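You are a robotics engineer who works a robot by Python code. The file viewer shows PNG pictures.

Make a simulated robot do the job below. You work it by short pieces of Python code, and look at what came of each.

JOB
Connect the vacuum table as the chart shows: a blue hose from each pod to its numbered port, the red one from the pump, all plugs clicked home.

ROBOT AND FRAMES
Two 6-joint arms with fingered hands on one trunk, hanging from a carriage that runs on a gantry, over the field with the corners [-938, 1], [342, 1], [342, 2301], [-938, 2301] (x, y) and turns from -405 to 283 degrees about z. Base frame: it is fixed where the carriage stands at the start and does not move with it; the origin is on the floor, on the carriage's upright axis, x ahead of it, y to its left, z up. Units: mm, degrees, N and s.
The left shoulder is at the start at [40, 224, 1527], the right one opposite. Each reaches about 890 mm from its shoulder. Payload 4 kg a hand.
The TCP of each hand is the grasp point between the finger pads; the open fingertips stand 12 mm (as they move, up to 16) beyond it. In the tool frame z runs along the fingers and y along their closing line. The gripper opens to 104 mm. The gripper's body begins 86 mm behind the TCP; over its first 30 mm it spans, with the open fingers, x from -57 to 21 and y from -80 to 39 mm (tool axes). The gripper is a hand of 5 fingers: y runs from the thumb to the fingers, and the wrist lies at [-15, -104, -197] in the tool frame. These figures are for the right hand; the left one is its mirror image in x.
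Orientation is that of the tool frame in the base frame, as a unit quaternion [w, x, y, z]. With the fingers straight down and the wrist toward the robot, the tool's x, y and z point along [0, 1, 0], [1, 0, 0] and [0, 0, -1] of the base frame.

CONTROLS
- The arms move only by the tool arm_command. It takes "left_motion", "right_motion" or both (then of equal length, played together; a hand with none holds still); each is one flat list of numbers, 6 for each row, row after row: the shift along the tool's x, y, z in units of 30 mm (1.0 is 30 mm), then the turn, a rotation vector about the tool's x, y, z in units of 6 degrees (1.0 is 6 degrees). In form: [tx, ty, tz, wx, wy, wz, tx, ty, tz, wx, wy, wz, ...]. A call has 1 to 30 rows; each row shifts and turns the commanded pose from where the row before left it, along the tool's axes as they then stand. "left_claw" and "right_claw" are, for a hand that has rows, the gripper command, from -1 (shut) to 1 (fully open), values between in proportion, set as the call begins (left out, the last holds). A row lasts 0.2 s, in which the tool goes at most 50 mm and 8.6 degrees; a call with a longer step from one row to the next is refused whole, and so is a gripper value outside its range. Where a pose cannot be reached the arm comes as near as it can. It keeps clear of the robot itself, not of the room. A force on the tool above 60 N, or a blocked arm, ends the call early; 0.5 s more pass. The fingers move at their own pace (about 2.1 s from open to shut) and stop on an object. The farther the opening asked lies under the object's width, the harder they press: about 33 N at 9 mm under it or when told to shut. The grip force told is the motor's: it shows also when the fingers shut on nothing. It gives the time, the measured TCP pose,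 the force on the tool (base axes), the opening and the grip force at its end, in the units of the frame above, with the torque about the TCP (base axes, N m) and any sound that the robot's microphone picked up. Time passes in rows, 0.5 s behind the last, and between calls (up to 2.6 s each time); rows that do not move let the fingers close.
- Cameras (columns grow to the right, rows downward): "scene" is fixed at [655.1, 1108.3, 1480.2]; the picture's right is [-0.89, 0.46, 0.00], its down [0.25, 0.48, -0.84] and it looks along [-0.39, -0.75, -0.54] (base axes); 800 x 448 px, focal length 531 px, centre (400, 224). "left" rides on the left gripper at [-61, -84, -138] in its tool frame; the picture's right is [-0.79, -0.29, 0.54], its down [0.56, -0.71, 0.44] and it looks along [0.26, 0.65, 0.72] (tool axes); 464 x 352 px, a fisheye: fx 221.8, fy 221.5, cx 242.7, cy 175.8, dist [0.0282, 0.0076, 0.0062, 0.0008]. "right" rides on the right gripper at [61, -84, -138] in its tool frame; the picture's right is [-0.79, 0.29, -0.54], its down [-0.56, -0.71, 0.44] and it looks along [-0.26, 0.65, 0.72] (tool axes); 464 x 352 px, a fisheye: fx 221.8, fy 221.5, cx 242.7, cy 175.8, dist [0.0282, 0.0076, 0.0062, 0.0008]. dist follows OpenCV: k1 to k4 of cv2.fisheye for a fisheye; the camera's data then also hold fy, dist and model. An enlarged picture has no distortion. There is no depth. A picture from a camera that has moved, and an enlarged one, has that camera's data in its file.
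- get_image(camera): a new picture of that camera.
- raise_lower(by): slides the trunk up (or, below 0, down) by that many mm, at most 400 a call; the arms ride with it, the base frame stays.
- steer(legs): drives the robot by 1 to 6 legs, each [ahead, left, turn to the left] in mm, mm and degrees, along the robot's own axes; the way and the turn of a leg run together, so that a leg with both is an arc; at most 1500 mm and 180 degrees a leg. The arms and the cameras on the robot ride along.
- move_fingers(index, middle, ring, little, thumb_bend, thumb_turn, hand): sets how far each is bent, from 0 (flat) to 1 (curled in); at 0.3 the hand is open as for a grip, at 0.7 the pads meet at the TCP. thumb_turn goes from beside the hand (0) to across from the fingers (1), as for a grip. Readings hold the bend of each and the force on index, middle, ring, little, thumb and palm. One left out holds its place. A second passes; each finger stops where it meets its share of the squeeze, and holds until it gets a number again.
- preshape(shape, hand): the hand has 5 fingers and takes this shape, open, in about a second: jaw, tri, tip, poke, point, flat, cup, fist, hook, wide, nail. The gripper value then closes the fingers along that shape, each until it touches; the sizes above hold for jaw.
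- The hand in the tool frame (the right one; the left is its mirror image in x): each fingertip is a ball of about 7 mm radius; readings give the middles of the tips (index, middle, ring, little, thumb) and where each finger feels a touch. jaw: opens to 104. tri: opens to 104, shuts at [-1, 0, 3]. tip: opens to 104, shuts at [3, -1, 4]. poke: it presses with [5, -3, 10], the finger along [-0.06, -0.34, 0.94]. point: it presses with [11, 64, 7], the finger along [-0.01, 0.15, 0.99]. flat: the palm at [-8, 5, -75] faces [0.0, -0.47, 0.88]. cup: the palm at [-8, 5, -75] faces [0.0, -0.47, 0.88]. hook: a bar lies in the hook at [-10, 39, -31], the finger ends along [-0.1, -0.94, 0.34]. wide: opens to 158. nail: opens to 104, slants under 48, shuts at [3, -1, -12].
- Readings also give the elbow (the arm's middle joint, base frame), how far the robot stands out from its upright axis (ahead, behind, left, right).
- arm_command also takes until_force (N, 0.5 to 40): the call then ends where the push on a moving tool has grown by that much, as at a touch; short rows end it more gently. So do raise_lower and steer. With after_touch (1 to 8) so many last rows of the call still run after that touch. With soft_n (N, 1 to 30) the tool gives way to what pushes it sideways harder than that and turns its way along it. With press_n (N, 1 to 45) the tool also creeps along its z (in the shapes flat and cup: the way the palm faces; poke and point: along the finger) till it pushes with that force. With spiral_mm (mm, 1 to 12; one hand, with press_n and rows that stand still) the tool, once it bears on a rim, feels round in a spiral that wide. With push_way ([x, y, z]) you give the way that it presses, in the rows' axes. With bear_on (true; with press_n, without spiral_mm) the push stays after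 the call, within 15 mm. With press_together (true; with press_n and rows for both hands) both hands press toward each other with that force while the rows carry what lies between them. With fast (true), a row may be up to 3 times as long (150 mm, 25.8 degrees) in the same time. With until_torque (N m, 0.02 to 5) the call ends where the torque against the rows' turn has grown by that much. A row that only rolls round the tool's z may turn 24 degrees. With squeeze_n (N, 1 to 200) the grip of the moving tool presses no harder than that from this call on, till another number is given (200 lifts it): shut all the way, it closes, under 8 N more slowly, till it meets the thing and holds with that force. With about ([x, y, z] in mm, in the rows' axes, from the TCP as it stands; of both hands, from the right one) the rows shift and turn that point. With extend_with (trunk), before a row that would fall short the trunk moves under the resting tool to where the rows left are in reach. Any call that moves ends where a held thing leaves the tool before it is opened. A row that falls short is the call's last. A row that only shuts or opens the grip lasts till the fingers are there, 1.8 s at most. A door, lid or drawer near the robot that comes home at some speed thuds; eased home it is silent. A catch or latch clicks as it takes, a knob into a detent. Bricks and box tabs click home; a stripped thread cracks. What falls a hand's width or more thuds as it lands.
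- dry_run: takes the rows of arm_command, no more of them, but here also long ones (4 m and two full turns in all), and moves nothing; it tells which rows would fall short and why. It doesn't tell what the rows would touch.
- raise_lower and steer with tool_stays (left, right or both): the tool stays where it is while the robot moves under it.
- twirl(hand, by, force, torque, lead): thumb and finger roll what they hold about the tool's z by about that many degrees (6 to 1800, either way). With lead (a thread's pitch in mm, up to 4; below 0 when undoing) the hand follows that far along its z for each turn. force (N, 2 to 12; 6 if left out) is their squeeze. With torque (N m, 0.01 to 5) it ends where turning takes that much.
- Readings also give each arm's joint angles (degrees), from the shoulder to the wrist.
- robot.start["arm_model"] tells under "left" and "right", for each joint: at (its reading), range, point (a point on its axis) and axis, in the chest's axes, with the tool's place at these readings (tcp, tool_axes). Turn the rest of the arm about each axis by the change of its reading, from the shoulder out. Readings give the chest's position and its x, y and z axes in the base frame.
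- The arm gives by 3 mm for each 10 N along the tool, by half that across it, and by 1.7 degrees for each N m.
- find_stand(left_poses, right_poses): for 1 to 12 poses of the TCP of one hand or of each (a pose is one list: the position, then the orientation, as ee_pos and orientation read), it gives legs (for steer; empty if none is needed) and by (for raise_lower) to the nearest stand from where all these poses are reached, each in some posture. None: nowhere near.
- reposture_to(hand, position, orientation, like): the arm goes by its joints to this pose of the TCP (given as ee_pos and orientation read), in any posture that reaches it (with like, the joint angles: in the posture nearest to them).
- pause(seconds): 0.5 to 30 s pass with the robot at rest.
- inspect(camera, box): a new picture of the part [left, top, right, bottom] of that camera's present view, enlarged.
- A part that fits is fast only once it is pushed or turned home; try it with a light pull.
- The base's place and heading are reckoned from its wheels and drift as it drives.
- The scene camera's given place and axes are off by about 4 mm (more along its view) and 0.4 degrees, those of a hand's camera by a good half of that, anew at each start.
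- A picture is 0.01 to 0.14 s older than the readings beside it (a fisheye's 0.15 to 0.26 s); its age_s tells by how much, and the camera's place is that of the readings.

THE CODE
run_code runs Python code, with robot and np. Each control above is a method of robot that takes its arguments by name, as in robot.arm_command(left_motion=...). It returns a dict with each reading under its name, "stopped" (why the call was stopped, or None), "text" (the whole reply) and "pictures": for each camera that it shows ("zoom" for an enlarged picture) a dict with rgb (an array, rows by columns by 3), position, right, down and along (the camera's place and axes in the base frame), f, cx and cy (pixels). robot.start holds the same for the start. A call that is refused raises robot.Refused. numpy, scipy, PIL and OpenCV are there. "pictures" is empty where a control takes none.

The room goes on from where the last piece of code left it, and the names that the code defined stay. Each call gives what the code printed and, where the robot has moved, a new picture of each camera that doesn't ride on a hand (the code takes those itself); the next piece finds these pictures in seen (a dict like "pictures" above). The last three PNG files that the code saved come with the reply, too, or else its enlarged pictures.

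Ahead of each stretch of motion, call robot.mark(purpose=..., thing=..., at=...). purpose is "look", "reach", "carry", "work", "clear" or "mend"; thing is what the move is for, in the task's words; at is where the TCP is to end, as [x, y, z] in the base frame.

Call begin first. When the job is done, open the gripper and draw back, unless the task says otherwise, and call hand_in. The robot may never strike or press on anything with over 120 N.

Request:
begin()

```text
The code runs in /workdir/runs/start0.
time_s: 0.0
left_ee_pos: [344.5, 493.7, 1029.2]
left_orientation: [0.0, 0.707, 0.707, 0.001]
left_contact_force: [0.0, 0.2, -0.1]
left_moment: [0.02, 0.0, 0.0]
left_gripper_width: 103.4
left_grasp_force: 0.1
left_shape: jaw
left_bend: [0.3, 0.3, 0.3, 0.3, 0.3, 0.98]
left_finger forces: [0.0, 0.1, 0.0, 0.0, 0.0, 0.1]
left_fingertips: [[-11.0, 58.5, 2.5], [9.6, 59.3, 3.6], [30.4, 58.6, 0.1], [55.4, 55.1, -18.1], [0.1, -59.5, 2.0]]
left_joint angles: [-37.5, 57.2, 0.0, 108.3, 27.0, -29.6, 32.3]
left_elbow: [-51.8, 514.5, 1361.2]
right_ee_pos: [593.8, -424.2, 1117.4]
right_orientation: [0.0, 0.708, 0.707, -0.001]
right_contact_force: [0.5, 0.2, -0.3]
right_moment: [0.03, 0.0, 0.02]
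right_gripper_width: 103.7
right_grasp_force: 0.0
right_shape: jaw
right_bend: [0.3, 0.3, 0.3, 0.3, 0.3, 0.98]
right_finger forces: [0.0, 0.0, 0.0, 0.1, 0.1, 0.1]
right_fingertips: [[11.4, 57.8, 2.7], [-10.0, 59.5, 3.5], [-30.5, 59.0, 0.3], [-55.7, 55.0, -18.3], [-0.3, -59.2, 1.6]]
right_joint angles: [22.2, 23.0, 0.0, 85.8, 23.4, -71.3, -1.7]
right_elbow: [186.3, -359.0, 1244.9]
trunk travel left (down, up): [-700.0, 100.0]
robot x, y, heading: [2.6, -2.1, -0.2]
stands out: [668.0, 121.0, 588.0, 488.0]
chest position: [0.5, 0.2, 1526.6]
chest axes: [[1.0, 0.0, 0.0], [0.0, 1.0, 0.0], [0.0, 0.0, 1.0]]
at 0 s; pictures: scene
```

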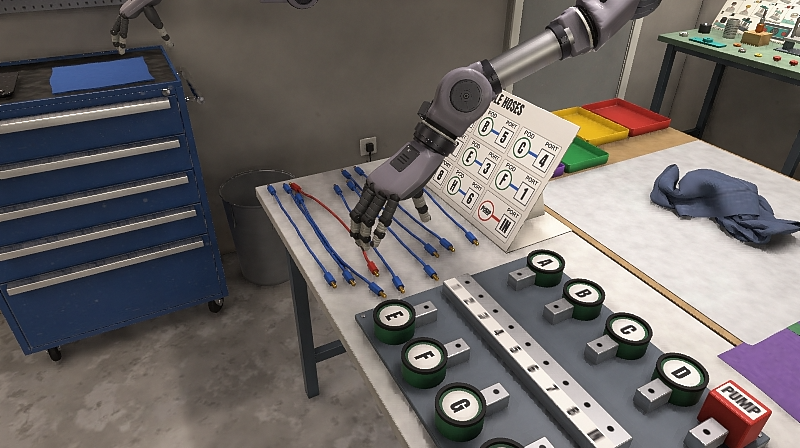

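```python
import numpy as np
from PIL import Image
print(robot.start.keys())
for k,v in robot.start.items():
    if k not in ('pictures','text'): print(k, v)
p=robot.start['pictures']['scene']
print({k:v for k,v in p.items() if k!='rgb'})
for c in ['left','right']:
    r=robot.get_image(camera=c)
    Image.fromarray(r['pictures'][c]['rgb']).resize((928,704),Image.LANCZOS).save(c+'.png')
    print({k:v for k,v in r['pictures'][c].items() if k!='rgb'})
r=robot.inspect(camera='scene',box=[400,70,600,270])
print(r['pictures'].keys())
z=r['pictures']['zoom']; print(z['rgb'].shape,{k:v for k,v in z.items() if k!='rgb'})
Image.fromarray(z['rgb']).save('z.png')
```

```text
dict_keys(['stopped', 'text', 'time_s', 'left_ee_pos', 'left_orientation', 'left_contact_force', 'left_moment', 'left_gripper_width', 'left_grasp_force', 'left_shape', 'left_bend', 'left_finger forces', 'left_fingertips', 'left_joint angles', 'left_elbow', 'right_ee_pos', 'right_orientation', 'right_contact_force', 'right_moment', 'right_gripper_width', 'right_grasp_force', 'right_shape', 'right_bend', 'right_finger forces', 'right_fingertips', 'right_joint angles', 'right_elbow', 'trunk travel left (down, up)', 'robot x, y, heading', 'stands out', 'chest position', 'chest axes', 'pictures', 'arm_model'])
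stopped None
time_s 0.0
left_ee_pos [344.5, 493.7, 1029.2]
left_orientation [0.0, 0.707, 0.707, 0.001]
left_contact_force [0.0, 0.2, -0.1]
left_moment [0.02, 0.0, 0.0]
left_gripper_width 103.4
left_grasp_force 0.1
left_shape jaw
left_bend [0.3, 0.3, 0.3, 0.3, 0.3, 0.98]
left_finger forces [0.0, 0.1, 0.0, 0.0, 0.0, 0.1]
left_fingertips [[-11.0, 58.5, 2.5], [9.6, 59.3, 3.6], [30.4, 58.6, 0.1], [55.4, 55.1, -18.1], [0.1, -59.5, 2.0]]
left_joint angles [-37.5, 57.2, 0.0, 108.3, 27.0, -29.6, 32.3]
left_elbow [-51.8, 514.5, 1361.2]
right_ee_pos [593.8, -424.2, 1117.4]
right_orientation [0.0, 0.708, 0.707, -0.001]
right_contact_force [0.5, 0.2, -0.3]
right_moment [0.03, 0.0, 0.02]
right_gripper_width 103.7
right_grasp_force 0.0
right_shape jaw
right_bend [0.3, 0.3, 0.3, 0.3, 0.3, 0.98]
right_finger forces [0.0, 0.0, 0.0, 0.1, 0.1, 0.1]
right_fingertips [[11.4, 57.8, 2.7], [-10.0, 59.5, 3.5], [-30.5, 59.0, 0.3], [-55.7, 55.0, -18.3], [-0.3, -59.2, 1.6]]
right_joint angles [22.2, 23.0, 0.0, 85.8, 23.4, -71.3, -1.7]
right_elbow [186.3, -359.0, 1244.9]
trunk travel left (down, up) [-700.0, 100.0]
robot x, y, heading [2.6, -2.1, -0.2]
stands out [668.0, 121.0, 588.0, 488.0]
chest position [0.5, 0.2, 1526.6]
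chest axes [[1.0, 0.0, 0.0], [0.0, 1.0, 0.0], [0.0, 0.0, 1.0]]
arm_model {'left': {'at': [-37.45, 57.2, 0.0, 108.27, 27.0, -29.6, 32.35], 'range': [[-66.0, 170.0], [-23.0, 147.0], [0.0, 0.0], [2.0, 144.0], [-164.0, 164.0], [-115.0, 115.0], [-172.0, 172.0]], 'point': [[40.0, 152.4, 0.0], [40.0, 223.0, 0.0], [6.0, 309.8, -44.4], [-49.3, 512.3, -166.4], [33.5, 510.4, -228.2], [240.2, 507.9, -301.0], [273.3, 507.9, -344.9]], 'axis': [[0.0, -1.0, 0.0], [0.7938, 0.0, -0.6081], [0.0, 0.0, 0.0], [-0.5112, -0.5417, -0.6673], [-0.8571, 0.2636, 0.4426], [-0.4265, -0.845, -0.3227], [-0.6025, -0.0007, 0.7981]], 'slides': [False, False, False, False, False, False, False], 'tcp': [344.8, 493.0, -498.2], 'tool_axes': [[-0.0006, 1.0, 0.0004], [1.0, 0.0006, 0.0008], [0.0008, 0.0004, -1.0]]}, 'right': {'at': [22.19, 22.96, 0.0, 85.81, 23.43, -71.33, -1.74], 'range': [[-66.0, 170.0], [-23.0, 147.0], [0.0, 0.0], [2.0, 144.0], [-164.0, 164.0], [-115.0, 115.0], [-172.0, 172.0]], 'point': [[40.0, -152.3, 0.0], [40.0, -223.0, 0.0], [75.9, -263.3, -88.0], [187.7, -357.2, -281.9], [289.9, -371.8, -277.5], [487.7, -440.4, -212.5], [520.8, -440.4, -256.5]], 'axis': [[0.0, -1.0, 0.0], [-0.9259, 0.0, -0.3777], [0.0, 0.0, 0.0], [-0.1473, -0.9208, 0.3612], [0.9489, -0.0285, 0.3143], [-0.0242, -0.9996, -0.0177], [0.6018, -0.0004, -0.7986]], 'slides': [False, False, False, False, False, False, False], 'tcp': [592.2, -425.5, -409.8], 'tool_axes': [[0.0, 1.0, -0.0005], [1.0, 0.0, 0.0], [0.0, -0.0005, -1.0]]}}
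{'position': array([ 655.1, 1108.3, 1480.2]), 'right': array([-0.8856,  0.4644,  0.    ]), 'down': array([ 0.2503,  0.4773, -0.8423]), 'along': array([-0.3911, -0.746 , -0.539 ]), 'f': 530.6, 'cx': 400.0, 'cy': 224.0, 'age_s': 0.062}
{'position': array([ 261. ,  432.8, 1166.7]), 'right': array([-0.2869, -0.7883, -0.5443]), 'down': array([-0.7065,  0.5579, -0.4355]), 'along': array([ 0.647 ,  0.2595, -0.717 ]), 'f': 221.8, 'cx': 242.7, 'cy': 175.8, 'fy': 221.5, 'dist': array([0.0282, 0.0076, 0.0062, 0.0008]), 'model': 'fisheye', 'age_s': 0.205}
{'position': array([ 507.6, -363.9, 1254.1]), 'right': array([ 0.2887, -0.7881,  0.5437]), 'down': array([-0.7063, -0.5587, -0.4347]), 'along': array([ 0.6463, -0.2585, -0.7179]), 'f': 221.8, 'cx': 242.7, 'cy': 175.8, 'fy': 221.5, 'dist': array([0.0282, 0.0076, 0.0062, 0.0008]), 'model': 'fisheye', 'age_s': 0.236}
dict_keys(['zoom'])
(448, 800, 3) {'position': array([ 655.1, 1108.3, 1480.2]), 'right': array([-0.8856,  0.4644,  0.    ]), 'down': array([ 0.2503,  0.4773, -0.8423]), 'along': array([-0.3911, -0.746 , -0.539 ]), 'f': 1188.5, 'cx': 176.0, 'cy': 345.0, 'age_s': 0.062}
at 0 s; pictures: left.png, right.png, z.png
```

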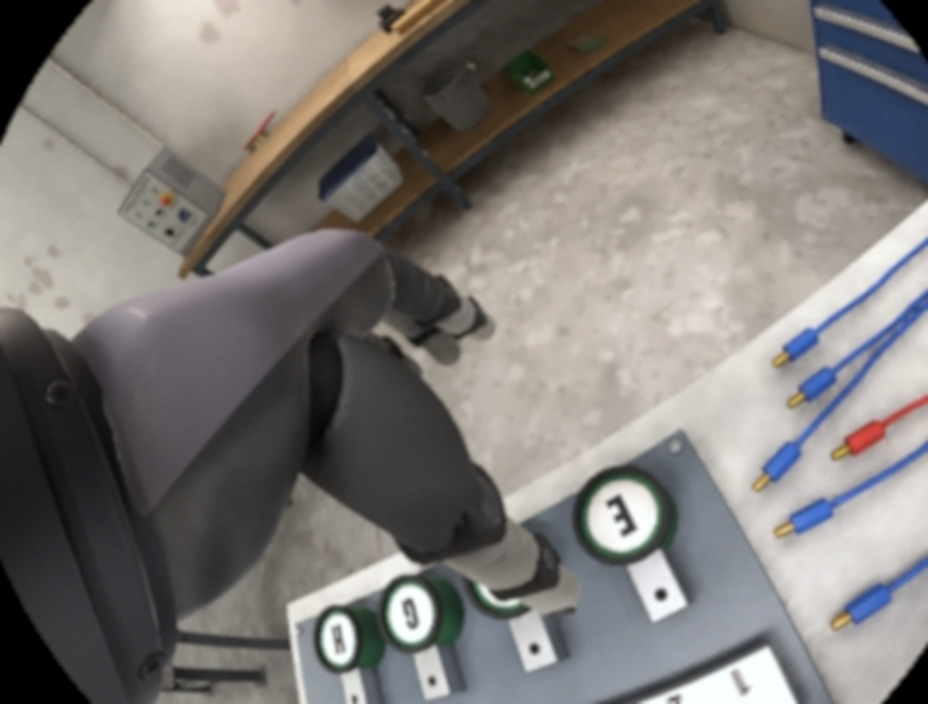

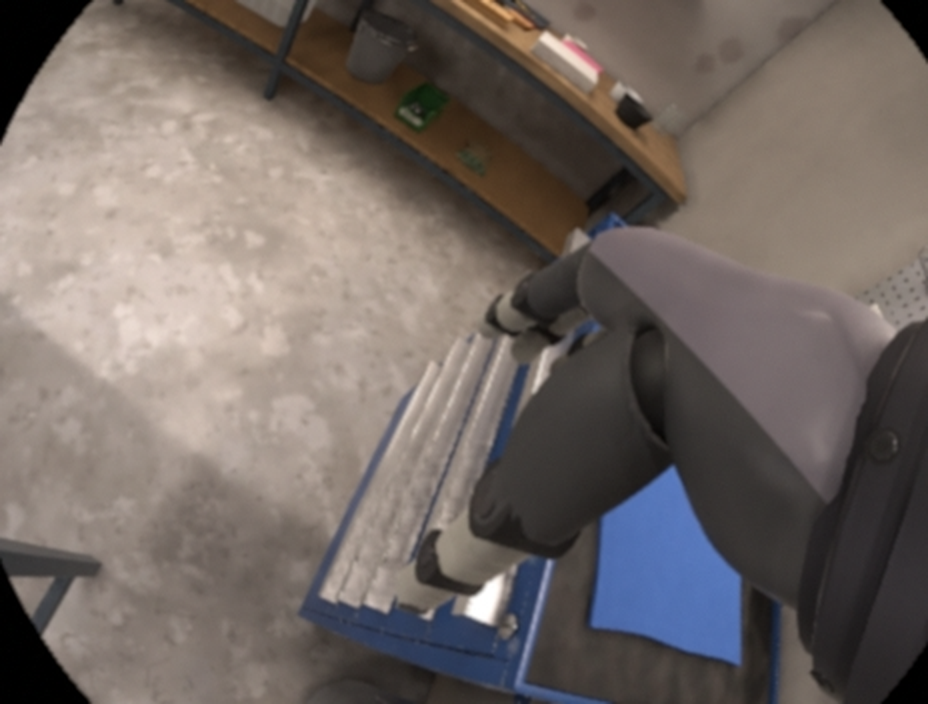

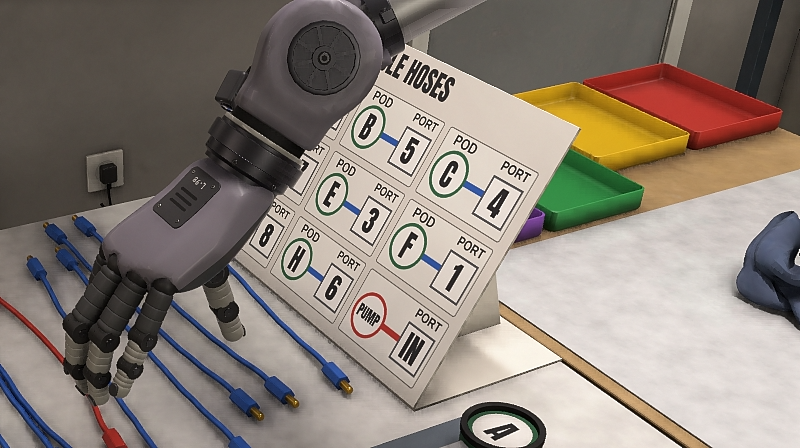

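```python
def zoom(cam,box,name):
    r=robot.inspect(camera=cam,box=box)
    z=r['pictures']['zoom']; Image.fromarray(z['rgb']).save(name); 
    return z
z1=zoom('scene',[250,150,510,310],'z1.png')
z2=zoom('scene',[340,240,600,400],'z2.png')
z3=zoom('scene',[520,300,800,448],'z3.png')
for z in (z1,z2,z3): print(z['f'],z['cx'],z['cy'])
```

```text
1485.6 456.0 207.2
1485.6 204.0 -44.8
1515.9 -342.9 -192.0
at 0 s; pictures: z1.png, z2.png, z3.png
```

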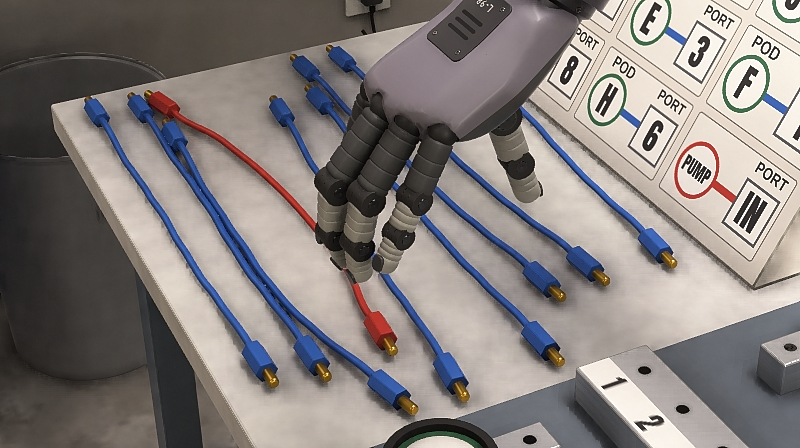

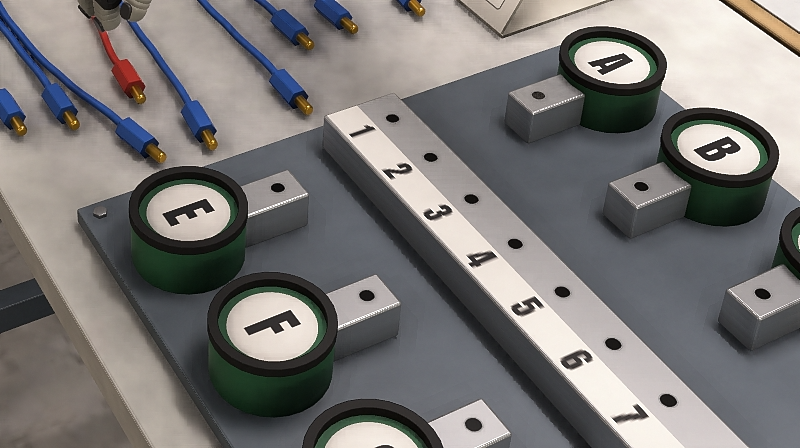

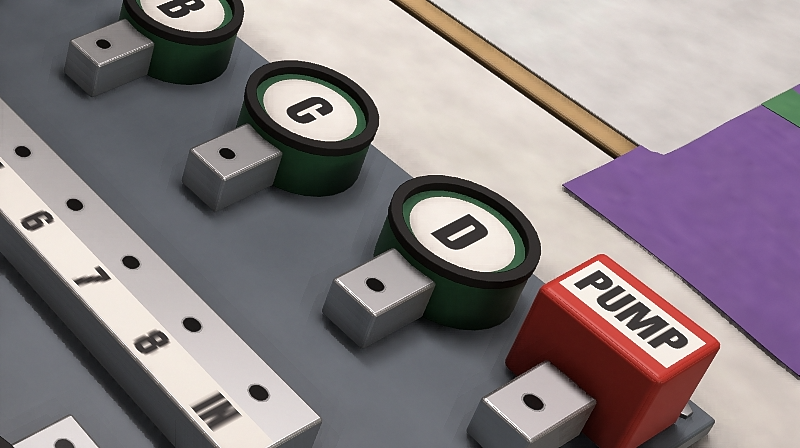

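```python
import cv2
from scipy.spatial.transform import Rotation as Rot
def ray(p,u,v):
    if p.get('model')=='fisheye':
        K=np.array([[p['f'],0,p['cx']],[0,p['fy'],p['cy']],[0,0,1.]])
        xy=cv2.fisheye.undistortPoints(np.array([[[u,v]]],float),K,np.array(p['dist'],float))[0,0]
        x,y=xy
    else:
        x=(u-p['cx'])/p['f']; y=(v-p['cy'])/p.get('fy',p['f'])
    d=x*np.array(p['right'])+y*np.array(p['down'])+np.array(p['along'])
    return np.array(p['position'],float), d/np.linalg.norm(d)
def onz(p,u,v,z):
    o,d=ray(p,u,v); return o+d*(z-o[2])/d[2]
def tri(*obs):
    A=np.zeros((3,3));b=np.zeros(3);rs=[]
    for p,u,v in obs:
        o,d=ray(p,u,v); M=np.eye(3)-np.outer(d,d); A+=M;b+=M@o; rs.append((o,M))
    X=np.linalg.solve(A,b)
    return X,[round(float(np.linalg.norm(M@(X-o))),1) for o,M in rs]
def proj(p,X):
    X=np.array(X,float)-np.array(p['position'])
    c=np.array([X@np.array(p['right']),X@np.array(p['down']),X@np.array(p['along'])])
    if p.get('model')=='fisheye':
        r=np.hypot(c[0],c[1]); th=np.arctan2(r,c[2]); k=p['dist']
        td=th*(1+k[0]*th**2+k[1]*th**4+k[2]*th**6+k[3]*th**8)
        return np.array([p['cx']+p['f']*td*c[0]/r,p['cy']+p['fy']*td*c[1]/r])
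    return np.array([p['cx']+p['f']*c[0]/c[2],p['cy']+p.get('fy',p['f'])*c[1]/c[2]])
np.set_printoptions(precision=1,suppress=True,linewidth=160)
l1=zoom('left',[250,220,400,352],'l1.png')
l2=zoom('left',[350,140,464,330],'l2.png')
l3=zoom('left',[130,260,300,352],'l3.png')
for z in (l1,l2,l3): print({k:v for k,v in z.items() if k!='rgb'},z['rgb'].shape)
```

```text
{'position': array([ 261. ,  432.8, 1166.7]), 'right': array([-0.3, -0.8, -0.5]), 'down': array([-0.7,  0.6, -0.4]), 'along': array([ 0.6,  0.3, -0.7]), 'f': 442.5, 'cx': -14.9, 'cy': -81.5, 'age_s': 0.205} (464, 464, 3)
{'position': array([ 261. ,  432.8, 1166.7]), 'right': array([-0.3, -0.8, -0.5]), 'down': array([-0.7,  0.6, -0.4]), 'along': array([ 0.6,  0.3, -0.7]), 'f': 195.0, 'cx': 45.6, 'cy': 45.6, 'age_s': 0.205} (464, 464, 3)
{'position': array([ 261. ,  432.8, 1166.7]), 'right': array([-0.3, -0.8, -0.5]), 'down': array([-0.7,  0.6, -0.4]), 'along': array([ 0.6,  0.3, -0.7]), 'f': 451.7, 'cx': 315.1, 'cy': -105.4, 'age_s': 0.205} (464, 464, 3)
at 0 s; pictures: l1.png, l2.png, l3.png
```

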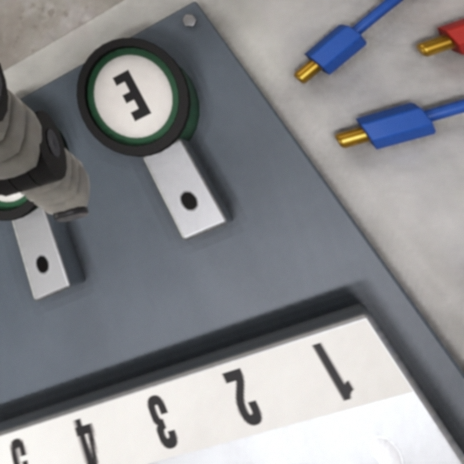

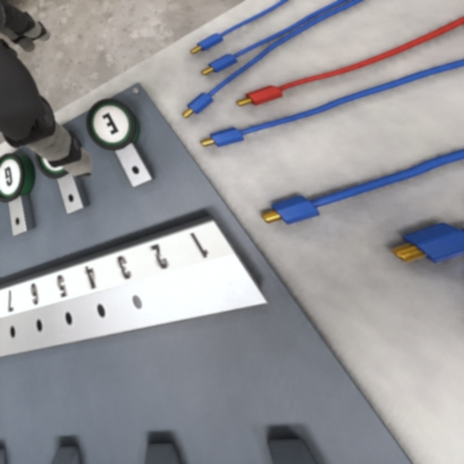

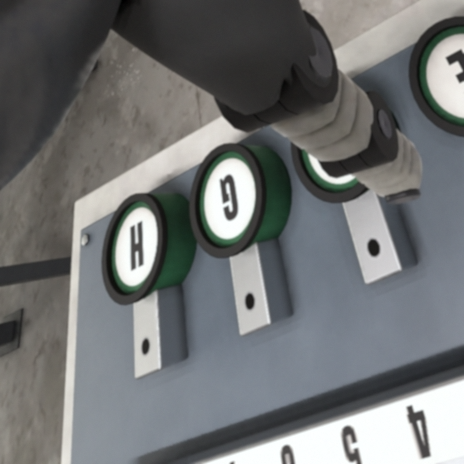

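```python
print('E',tri((z2,277.5,187.5),(l1,189,201)))
print('F',tri((z2,366.5,295.5),(l1,42,264),(l3,374,247)))
print('G',tri((z2,473.5,425),(l3,250,301)))
print('Ecen',tri((z2,188,212),(l1,131,96)))
print('screw',tri((z2,100,211),(l1,190,20)))
print('tip3',tri((z1,415,411),(l1,300,76)))
print('tip4',tri((z1,464,399),(l1,339,139)))
print('tipR',tri((z1,393,352),(l1,422,48)))
print('tip1',tri((z1,274,386),(l2,193,51)))
print('tip5',tri((z1,560,362),(l2,264,217)))
print('bar corner',tri((z2,325,115),(l1,366,316)))
print('p3',tri((z2,471.5,198.5),(l2,137,302)))
print('p4',tri((z2,515.5,243.5),(l2,101,311)))
print('p5',tri((z2,562,291.5),(l2,69,318.5)))
```

```text
E (array([279.2, 496.6, 846.5]), [2.1, 2.1])
F (array([278.9, 601. , 845.4]), [2.8, 1.5, 1.3])
G (array([279.5, 705.3, 844.1]), [2.3, 2.3])
Ecen (array([342.5, 496.9, 852.2]), [2.9, 2.9])
screw (array([377.4, 438.6, 820.2]), [2.6, 2.6])
tip3 (array([315.7, 403.2, 813.7]), [1.3, 1.3])
tip4 (array([279.5, 407.8, 813.7]), [1.9, 1.9])
tipR (array([302.3, 341.6, 816.7]), [1.8, 1.8])
tip1 (array([390.4, 331.5, 811.3]), [1.8, 1.8])
tip5 (array([201.4, 405. , 815.7]), [1.1, 1.1])
bar corner (array([215. , 448.7, 847.5]), [1.7, 1.7])
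p3 (array([176.2, 561.3, 846.4]), [1.6, 1.6])
p4 (array([175.9, 606.1, 845.7]), [1.8, 1.8])
p5 (array([175.9, 650.3, 845. ]), [1.9, 1.9])
at 0 s; pictures: none, as the robot has not moved
```

```python
for n,(p,u,v) in dict(A=(z2,538.5,95),B=(z2,641,186.5),B2=(z3,104,44),C=(z3,227.5,153.5),D=(z3,375,284.5),P=(z3,533.5,402),E=(z2,277.5,187.5),F=(z2,366.5,295.5),G=(z2,473.5,425),
   p1=(z2,392,118),p2=(z2,430.5,157),p3=(z2,471.5,198.5),p4=(z2,515.5,243.5),p5=(z2,562,291.5),p6=(z2,613,343.5),p7=(z2,668,400),p8=(z3,192,324.5),pIN=(z3,258.5,392.5)).items():
    print(n,onz(p,u,v,845.5))
print('H',onz(l3,145.5,346,845.5))
a=zoom('scene',[315,255,405,305],'a.png')
b=zoom('scene',[260,160,370,220],'b.png')
c=zoom('scene',[395,220,490,290],'c.png')
for z in (a,b,c): print(z['f'],z['cx'],z['cy'])
```

```text
A [ 73.1 495.9 845.5]
B [ 74.9 601.5 845.5]
B2 [ 74.3 601.8 845.5]
C [ 75.7 706.7 845.5]
D [ 77.2 811.4 845.5]
P [ 67.2 896.1 845.5]
E [280.6 494.7 845.5]
F [281.7 600.3 845.5]
G [282.6 705.7 845.5]
p1 [176.8 470.  845.5]
p2 [177.1 515.4 845.5]
p3 [177.3 560.5 845.5]
p4 [177.8 605.9 845.5]
p5 [178.6 650.7 845.5]
p6 [179.  695.8 845.5]
p7 [179.6 740.9 845.5]
p8 [180.  785.9 845.5]
pIN [180.5 830.7 845.5]
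H [277.5 810.  845.5]
4716.2 755.6 -273.8
3858.7 1018.2 471.3
3395.7 128.0 25.6
at 0 s; pictures: a.png, b.png, c.png
```

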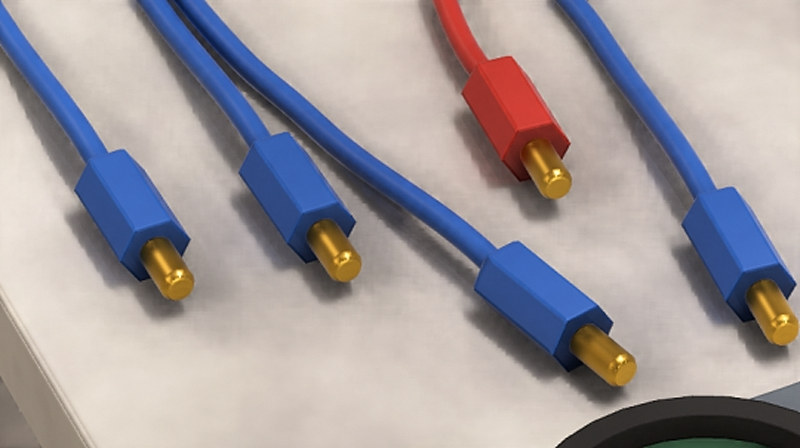

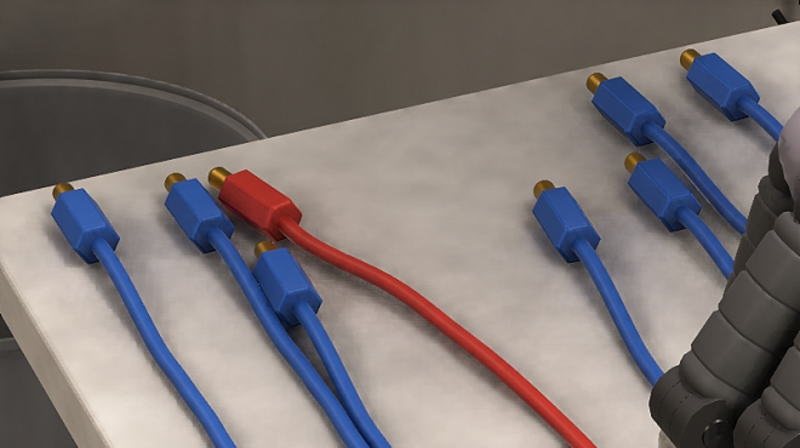

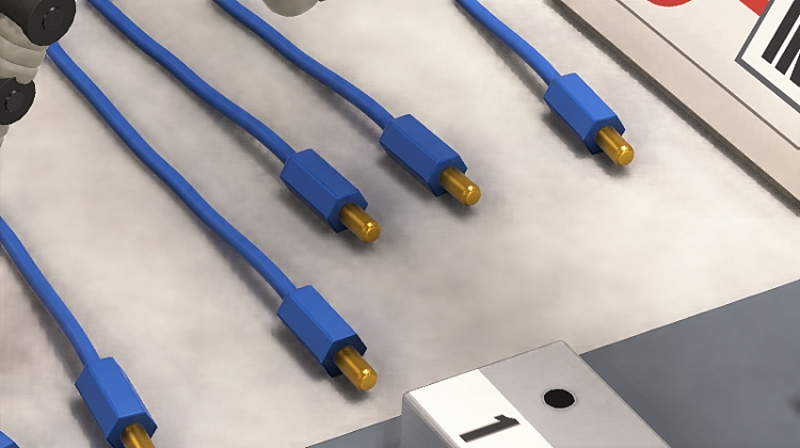

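```python
zc=813.5
def L(p,a_,b_,z): 
    A=onz(p,*a_,z);B=onz(p,*b_,z); return A,B,np.linalg.norm(A-B).round(1)
print('width',L(a,(119,258),(190,238),zc))
print('topedge',L(a,(135,228),(171,216),zc+7.5))
print('len',L(a,(135,228),(88,160),zc+7.5),L(a,(171,216),(124,151),zc+7.5))
print('len',L(a,(119,258),(75,188),zc))
print('pin',L(a,(154.5,248),(179,287),zc))
near={1:(a,179,287),2:(a,347,267),3:(a,623,371),'R':(a,557,184),4:(a,785,331),5:(c,366,379),6:(c,369,231),7:(c,470,194),8:(c,624,154)}
far={1:(b,61,189),2:(b,174,179),'R':(b,215,175),3:(b,264,246),4:(b,542,186),6:(b,633,160),'x':(b,595,80),7:(b,689,57)}
for k,v in near.items(): print('near tip',k,onz(*v,zc))
for k,v in far.items(): print('far tip',k,onz(*v,zc))
p=robot.start['pictures']['scene']
for uv in [(256,187),(409,447),(505,253),(545,213),(572,232),(355,315),(720,355)]: print(uv,onz(p,*uv,806))
```

```text
width (array([399.2, 314.5, 813.5]), array([382.5, 315.2, 813.5]), np.float64(16.7))
topedge (array([395.1, 315.2, 821. ]), array([386.4, 314.9, 821. ]), np.float64(8.7))
len (array([395.1, 315.2, 821. ]), array([395.6, 287.2, 821. ]), np.float64(27.9)) (array([386.4, 314.9, 821. ]), array([387.1, 287.9, 821. ]), np.float64(27.0))
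len (array([399.2, 314.5, 813.5]), array([398.9, 286.3, 813.5]), np.float64(28.2))
pin (array([390.9, 314.9, 813.5]), array([391.1, 330.1, 813.5]), np.float64(15.3))
near tip 1 [391.1 330.1 813.5]
near tip 2 [355.4 341.  813.5]
near tip 3 [316.8 401.2 813.5]
near tip R [301.2 335.9 813.5]
near tip 4 [279.5 405.7 813.5]
near tip 5 [200.7 402.1 813.5]
near tip 6 [159.2 335.1 813.5]
near tip 7 [118.  332.8 813.5]
near tip 8 [ 58.3 337.3 813.5]
far tip 1 [ 390.1 -143.2  813.5]
far tip 2 [ 351.6 -131.6  813.5]
far tip R [ 337.5 -127.7  813.5]
far tip 3 [338.5 -68.6 813.5]
far tip 4 [235.1 -64.5 813.5]
far tip 6 [198.1 -67.7 813.5]
far tip x [ 185.7 -134.2  813.5]
far tip 7 [ 146.2 -135.5  813.5]
(256, 187) [ 419.  -162.6  806. ]
(409, 447) [427.9 702.5 806. ]
(505, 253) [ 18.2 384.6 806. ]
(545, 213) [-170.   295.2  806. ]
(572, 232) [-169.   389.4  806. ]
(355, 315) [385.7 414.3 806. ]
(720, 355) [-124.2  794.1  806. ]
at 0 s; pictures: none, as the robot has not moved
```

```python
zc0=z if False else None
S=robot.start['pictures']['scene']
ch=zoom('scene',[400,70,600,270],'z.png')
def onplane(p,u,v,n,d0):
    o,d=ray(p,u,v); n=np.array(n,float); return o+d*(d0-o@n)/(d@n)
c0=onz(ch,415,408,806); c1=onz(ch,232,262,806); print('chart bottom',c0,c1)
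e=(c0-c1)/np.linalg.norm(c0-c1)
c2=onplane(ch,580,128,e,c0@e); print('chart top',c2, 'foot',onz(ch,561,361,806))
print('wall floor',onz(S,222,262,0),onz(S,235,250,0))
# pod height: ring top E vs. left cam
print('ring E',tri((z2,188,207),(l1,129,97)))
print('plate corner',tri((z2,78,209),(l1,197,3)))
# pump top corners
for uv in [(543,283),(603,255),(718,343),(665,380)]: print([onz(z3,*uv,h) for h in (870,880,890)])
print('pump socket block',[onz(z3,*uv,845.5) for uv in [(485,398),(548,362),(593,402),(530,441)]])
print('D block',[onz(z3,*uv,845.5) for uv in [(326,284),(394,250),(433,284),(366,318)]])
print('pump edge',onz(z3,507,365,820),onz(z3,507,365,830))
AM=robot.start['arm_model']
def fk(h,q,full=False):
    m=AM[h]; R=np.eye(3); t=np.zeros(3); pts=[];axs=[]
    for i in range(7):
        P=np.array(m['point'][i]); ax=np.array(m['axis'][i])
        pts.append(R@P+t); axs.append(R@ax)
        if i==2: continue
        Ri=Rot.from_rotvec(ax/np.linalg.norm(ax)*np.radians(q[i]-m['at'][i])).as_matrix()
        t=R@(P-Ri@P)+t; R=R@Ri
    pos=R@np.array(m['tcp'])+t; Rt=R@np.array(m['tool_axes']).T
    return (pos,Rt,np.array(pts),np.array(axs)) if full else (pos,Rt)
print(fk('left',robot.start['left_joint angles']))
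print(fk('left',[0,0,0,0,0,0,0],True))
import inspect as ins
print([m for m in dir(robot) if not m.startswith('_')])
```

```text
chart bottom [ 12.9 383.7 806. ] [ 22.8  44.8 806. ]
chart top [-141.6  379.1 1064.3] foot [-171.3  386.6  806. ]
wall floor [  467.2 -1034.5     0. ] [  391.2 -1103.4     0. ]
ring E (array([342. , 497.3, 856.3]), [3.5, 3.5])
plate corner (array([387.5, 427.2, 816.6]), [3.2, 3.2])
[array([ 24.2, 861.3, 870. ]), array([ 34.5, 865.3, 880. ]), array([ 44.8, 869.4, 890. ])]
[array([-19.1, 863.8, 870. ]), array([ -8. , 867.8, 880. ]), array([  3. , 871.8, 890. ])]
[array([-18.1, 924. , 870. ]), array([ -7., 927., 880.]), array([  4. , 930.1, 890. ])]
[array([ 24.5, 925.2, 870. ]), array([ 34.8, 928.2, 880. ]), array([ 45.2, 931.2, 890. ])]
pump socket block [array([ 85.9, 883.8, 845.5]), array([ 40.4, 884.5, 845.5]), array([ 41.8, 909.5, 845.5]), array([ 87.5, 909.3, 845.5])]
D block [array([ 99.6, 799.3, 845.5]), array([ 49.5, 800. , 845.5]), array([ 50.2, 825.2, 845.5]), array([ 98.6, 824.1, 845.5])]
pump edge [ 36.  866.9 820. ] [ 45.4 870.6 830. ]
(array([ 344.4,  492.8, -498.4]), array([[ 0.,  1.,  0.],
       [ 1., -0.,  0.],
       [ 0.,  0., -1.]]))
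(array([   4.7,  270.6, -873.4]), array([[ 0. ,  0.8, -0.6],
       [ 1. , -0. ,  0. ],
       [ 0. , -0.6, -0.8]]), array([[  40. ,  152.4,    0. ],
       [  40. ,  223. ,    0. ],
       [  40. ,  223. , -103.3],
       [  70.3,  223. , -344.2],
       [  40.1,  223.1, -443. ],
       [  40.1,  285.7, -653. ],
       [  40. ,  285.6, -708. ]]), array([[ 0., -1.,  0.],
       [ 1.,  0., -0.],
       [ 0.,  0.,  0.],
       [-0., -1., -0.],
       [-0., -0.,  1.],
       [-0., -1., -0.],
       [ 0., -0.,  1.]]))
['Refused', 'start']
at 0 s; pictures: z.png
```

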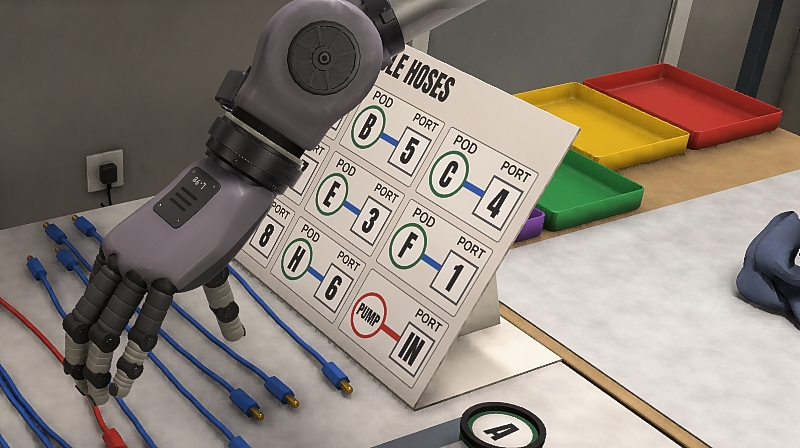

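```python
from scipy.optimize import least_squares
R0=np.array([[0,1,0],[1,0,0],[0,0,-1.]]).T
def Rz(d): return Rot.from_euler('z',d,degrees=True).as_matrix()
def Ry(d): return Rot.from_euler('y',d,degrees=True).as_matrix()
def Rx(d): return Rot.from_euler('x',d,degrees=True).as_matrix()
SG={'right':1,'left':-1}
def ori(h,yaw,t): return Rz(yaw)@R0@Ry(SG[h]*t)   # t>0: fingers lean to index side
idx=[0,1,3,4,5,6]
def ik(h,P,R,q0,base=(0,0,0),cz=1526.6):
    Rb=Rz(base[2]); Pc=Rb.T@(np.array(P,float)-np.array([base[0],base[1],cz])); Rc=Rb.T@R
    rg=np.array(AM[h]['range'])[idx]
    def f(x):
        q=np.zeros(7); q[idx]=x; p,r=fk(h,q)
        return np.r_[(p-Pc),Rot.from_matrix(r@Rc.T).as_rotvec()*300]
    x0=np.clip(np.array(q0,float)[idx],rg[:,0]+.1,rg[:,1]-.1)
    s=least_squares(f,x0,bounds=(rg[:,0],rg[:,1]),max_nfev=60)
    q=np.zeros(7); q[idx]=s.x
    pts=fk(h,q,True)[2]@Rb.T+np.array([base[0],base[1],cz])
    return q,np.linalg.norm(s.fun),pts
qL=robot.start['left_joint angles']; qR=robot.start['right_joint angles']
for cz in (1526,1400,1300):
  for dx in (250,400,550):
    q,e,pts=ik('right',[dx,-208,813],ori('right',0,-50),qR,cz=cz)
    print('pick',cz,dx,q,round(e,1),'elbow',pts[3],'wrist',pts[5])
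for cz in (1526,1400,1300):
  for yaw in (-90,-45,0,45):
    q,e,pts=ik('right',[450,-60,865],ori('right',yaw,40),qR,cz=cz)
    print('ins',cz,yaw,q,round(e,1),'elbow',pts[3],'wrist',pts[5])
```

```text
pick 1526 250 [ -17.1  -13.5    0.    46.2 -120.   -50.5   79.8] 0.0 elbow [ -29.4 -142.8 1197.3] wrist [145.5 -66.5 951.3]
pick 1526 400 [  10.2  -12.     0.    17.8 -114.7  -53.    80.7] 0.0 elbow [ 129.3 -151.6 1200.1] wrist [295.5 -66.5 951.3]
pick 1526 550 [  29.1   -9.6    0.     2.  -111.1  -45.5   80.3] 56.5 elbow [ 231.2 -165.8 1244.1] wrist [ 410.7  -92.3 1001.1]
pick 1400 250 [ -34.4  -22.9    0.    84.3 -111.8  -40.    53.1] 0.0 elbow [-113.9  -89.2 1121.2] wrist [145.5 -66.5 951.3]
pick 1400 400 [-10.  -20.3   0.   68.6 -97.7 -46.   40.1] 0.0 elbow [  13.9 -103.4 1077. ] wrist [295.5 -66.5 951.3]
pick 1400 550 [ 19.5 -15.3   0.   34.6 -93.1 -50.5  47.3] 0.0 elbow [ 179.4 -132.2 1097.4] wrist [445.5 -66.5 951.3]
pick 1300 250 [ -43.5  -23.     0.   102.2 -109.9  -30.7   47.5] 52.4 elbow [-156.1  -88.6 1049.4] wrist [ 123.4 -105.2  914.1]
pick 1300 400 [-13.9 -23.    0.   86.5 -89.5 -43.2  22.3] 39.5 elbow [ -6.6 -88.6 985.3] wrist [297.5 -94.2 922.6]
pick 1300 550 [ 12.6 -21.1   0.   63.  -82.  -53.8  19.8] 0.0 elbow [139.5 -98.9 993.4] wrist [445.5 -66.5 951.3]
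ins 1526 -90 [  4.  -23.    0.   37.1 -98.8 -52.1 172. ] 34.2 elbow [  92.1  -88.6 1212.1] wrist [ 317.1    9.3 1021.7]
ins 1526 -45 [  -6.1  -12.1    0.    53.4 -121.4  -11.6  168.6] 0.0 elbow [  34.5 -150.6 1188.3] wrist [ 278.3  -83.8 1006.5]
ins 1526 0 [  1.7  -7.5   0.   68.4  45.  -37.2 -17.3] 0.0 elbow [  80.3 -178.2 1185.9] wrist [ 345.5 -198.3 1006.5]
ins 1526 45 [ 35.   -2.2   0.   19.7  58.2 -63.4 -61.7] 8.9 elbow [ 262.  -209.7 1261.7] wrist [ 466.2 -230.4 1014.1]
ins 1400 -90 [  -5.   -23.     0.    57.5 -104.1  -46.3  168.2] 88.8 elbow [  42.7  -88.6 1081.9] wrist [307.7 -19.5 935. ]
ins 1400 -45 [-16.3 -23.    0.   78.3 -80.4 -10.6 115. ] 35.2 elbow [ -19.7  -88.6 1087.5] wrist [267.5 -85.7 969.1]
ins 1400 0 [ -5.9 -12.8   0.   98.6  27.2 -56.1   0.1] 0.0 elbow [  35.5 -146.7 1063.2] wrist [ 345.5 -198.3 1006.5]
ins 1400 45 [ 15.8  -3.8   0.   75.7  48.4 -86.6 -31.1] 0.0 elbow [ 162.5 -200.2 1077.9] wrist [ 473.9 -231.7 1006.5]
ins 1300 -90 [ -11.9  -23.     0.    76.7 -101.2  -37.8  157.6] 145.3 elbow [  4.5 -88.6 983.8] wrist [299.  -61.4 888.7]
ins 1300 -45 [-12.8 -23.    0.  111.6  -5.5 -46.3  40.5] 84.5 elbow [ -0.6 -88.6 984.5] wrist [ 301.4 -181.4  976.8]
ins 1300 0 [ -5.3 -18.2   0.  115.2  19.2 -72.5   6.2] 0.0 elbow [  39.9 -115.3  971.8] wrist [ 345.5 -198.3 1006.5]
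ins 1300 45 [ 14.7  -4.8   0.   95.3  48.  -99.  -17.3] 0.0 elbow [ 156.5 -194.   976.2] wrist [ 473.9 -231.7 1006.5]
at 0 s; pictures: none, as the robot has not moved
```

```python
def hires(cam,box,step=(130,72),scale=6):
    """mosaic of enlargements -> one virtual pinhole picture (scene only)"""
    x0,y0,x1,y1=box
    base=None; W=int((x1-x0)*scale);H=int((y1-y0)*scale)
    out=np.zeros((H,W,3),np.uint8)
    f=S['f']*scale; cx=(S['cx']-x0)*scale; cy=(S['cy']-y0)*scale
    for yy in range(y0,y1,step[1]):
        for xx in range(x0,x1,step[0]):
            xa=min(xx,800-step[0]); ya=min(yy,448-step[1])
            z=robot.inspect(camera=cam,box=[xa,ya,xa+step[0],ya+step[1]])['pictures']['zoom']
            s=f/z['f']
            M=np.array([[s,0,cx-s*z['cx']+0.5*s-0.5],[0,s,cy-s*z['cy']+0.5*s-0.5]])
            w=cv2.warpAffine(z['rgb'],M,(W,H),flags=cv2.INTER_LINEAR,borderMode=cv2.BORDER_REPLICATE)
            m=cv2.warpAffine(np.ones(z['rgb'].shape[:2],np.uint8),M,(W,H),flags=cv2.INTER_NEAREST)>0
            out[m]=w[m]
    d=dict(z); d.update(rgb=out,f=f,cx=cx,cy=cy); return d
def ortho(p,xr,yr,z,res=2.0,name=None,grid=50):
    # picture: columns = -x ... looking from +y side: right = -x, down = +y
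    xs=np.arange(xr[1],xr[0],-1/res); ys=np.arange(yr[0],yr[1],1/res)
    X,Y=np.meshgrid(xs,ys); Pw=np.stack([X,Y,np.full_like(X,z)],-1)-np.array(p['position'])
    cc=[Pw@np.array(p[k]) for k in ('right','down','along')]
    U=p['cx']+p['f']*cc[0]/cc[2]-.5; V=p['cy']+p['f']*cc[1]/cc[2]-.5
    im=cv2.remap(p['rgb'],U.astype(np.float32),V.astype(np.float32),cv2.INTER_LINEAR)
    if grid:
        for x in np.arange(np.ceil(xr[0]/grid)*grid,xr[1],grid):
            u=int((xr[1]-x)*res); cv2.line(im,(u,0),(u,8),(255,255,0),1); cv2.putText(im,str(int(x)),(u+2,18),0,.4,(255,255,0),1)
        for y in np.arange(np.ceil(yr[0]/grid)*grid,yr[1],grid):
            v=int((y-yr[0])*res); cv2.line(im,(0,v),(8,v),(255,255,0),1); cv2.putText(im,str(int(y)),(10,v+4),0,.4,(255,255,0),1)
            for x in np.arange(np.ceil(xr[0]/grid)*grid,xr[1],grid): cv2.circle(im,(int((xr[1]-x)*res),v),1,(0,0,0),-1)
    if name: Image.fromarray(im).save(name)
    return im
hs=hires('scene',[250,155,510,299])
ortho(hs,(0,430),(-170,430),813.5,1.8,'o.png')
robot.mark(purpose='reach',thing='hose plugs',at=[344,494,1029])
r=robot.preshape(shape='tip',hand='left'); r=robot.preshape(shape='tip',hand='right')
print(r['text'])
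zz=zoom('scene',[320,130,480,260],'z.png')
r=robot.get_image(camera='left'); Image.fromarray(r['pictures']['left']['rgb']).resize((928,704),Image.LANCZOS).save('left.png')
```

```text
time_s: 1.8
left_ee_pos: [344.5, 493.7, 1029.2]
left_orientation: [0.0, 0.707, 0.707, 0.001]
left_contact_force: [-0.1, -0.5, -0.6]
left_moment: [-0.02, 0.0, 0.01]
left_gripper_width: 103.9
left_grasp_force: 0.1
left_shape: tip
left_bend: [0.3, 0.93, 0.95, 0.96, 0.3, 0.98]
left_finger forces: [0.0, 0.0, 0.0, 0.0, 0.0, 0.0]
left_fingertips: [[-11.0, 57.3, 4.0], [9.7, -3.4, -47.7], [26.4, -7.5, -55.2], [42.1, -10.3, -61.9], [-0.4, -60.0, 1.9]]
left_joint angles: [-37.5, 57.2, 0.0, 108.3, 27.0, -29.6, 32.3]
left_elbow: [-51.8, 514.5, 1361.2]
right_ee_pos: [593.7, -424.2, 1117.5]
right_orientation: [0.0, 0.708, 0.707, -0.001]
right_contact_force: [-0.4, -0.8, 0.4]
right_moment: [-0.02, 0.0, 0.01]
right_gripper_width: 99.4
right_grasp_force: 0.0
right_shape: tip
right_bend: [0.32, 0.9, 0.92, 0.92, 0.3, 0.98]
right_finger forces: [0.1, 0.0, 0.0, 0.0, 0.1, 0.1]
right_fingertips: [[11.3, 57.1, 2.8], [-10.4, -4.2, -42.0], [-26.1, -7.7, -49.9], [-42.5, -11.2, -55.2], [-0.3, -59.2, 1.6]]
right_joint angles: [22.2, 23.0, 0.0, 85.8, 23.4, -71.3, -1.7]
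right_elbow: [186.3, -359.0, 1244.9]
trunk travel left (down, up): [-700.0, 100.0]
robot x, y, heading: [2.6, -2.1, -0.2]
stands out: [658.0, 121.0, 588.0, 488.0]
chest position: [0.5, 0.2, 1526.6]
chest axes: [[1.0, 0.0, 0.0], [0.0, 1.0, 0.0], [0.0, 0.0, 1.0]]
at 2 s; pictures: scene, o.png, z.png, left.png
```

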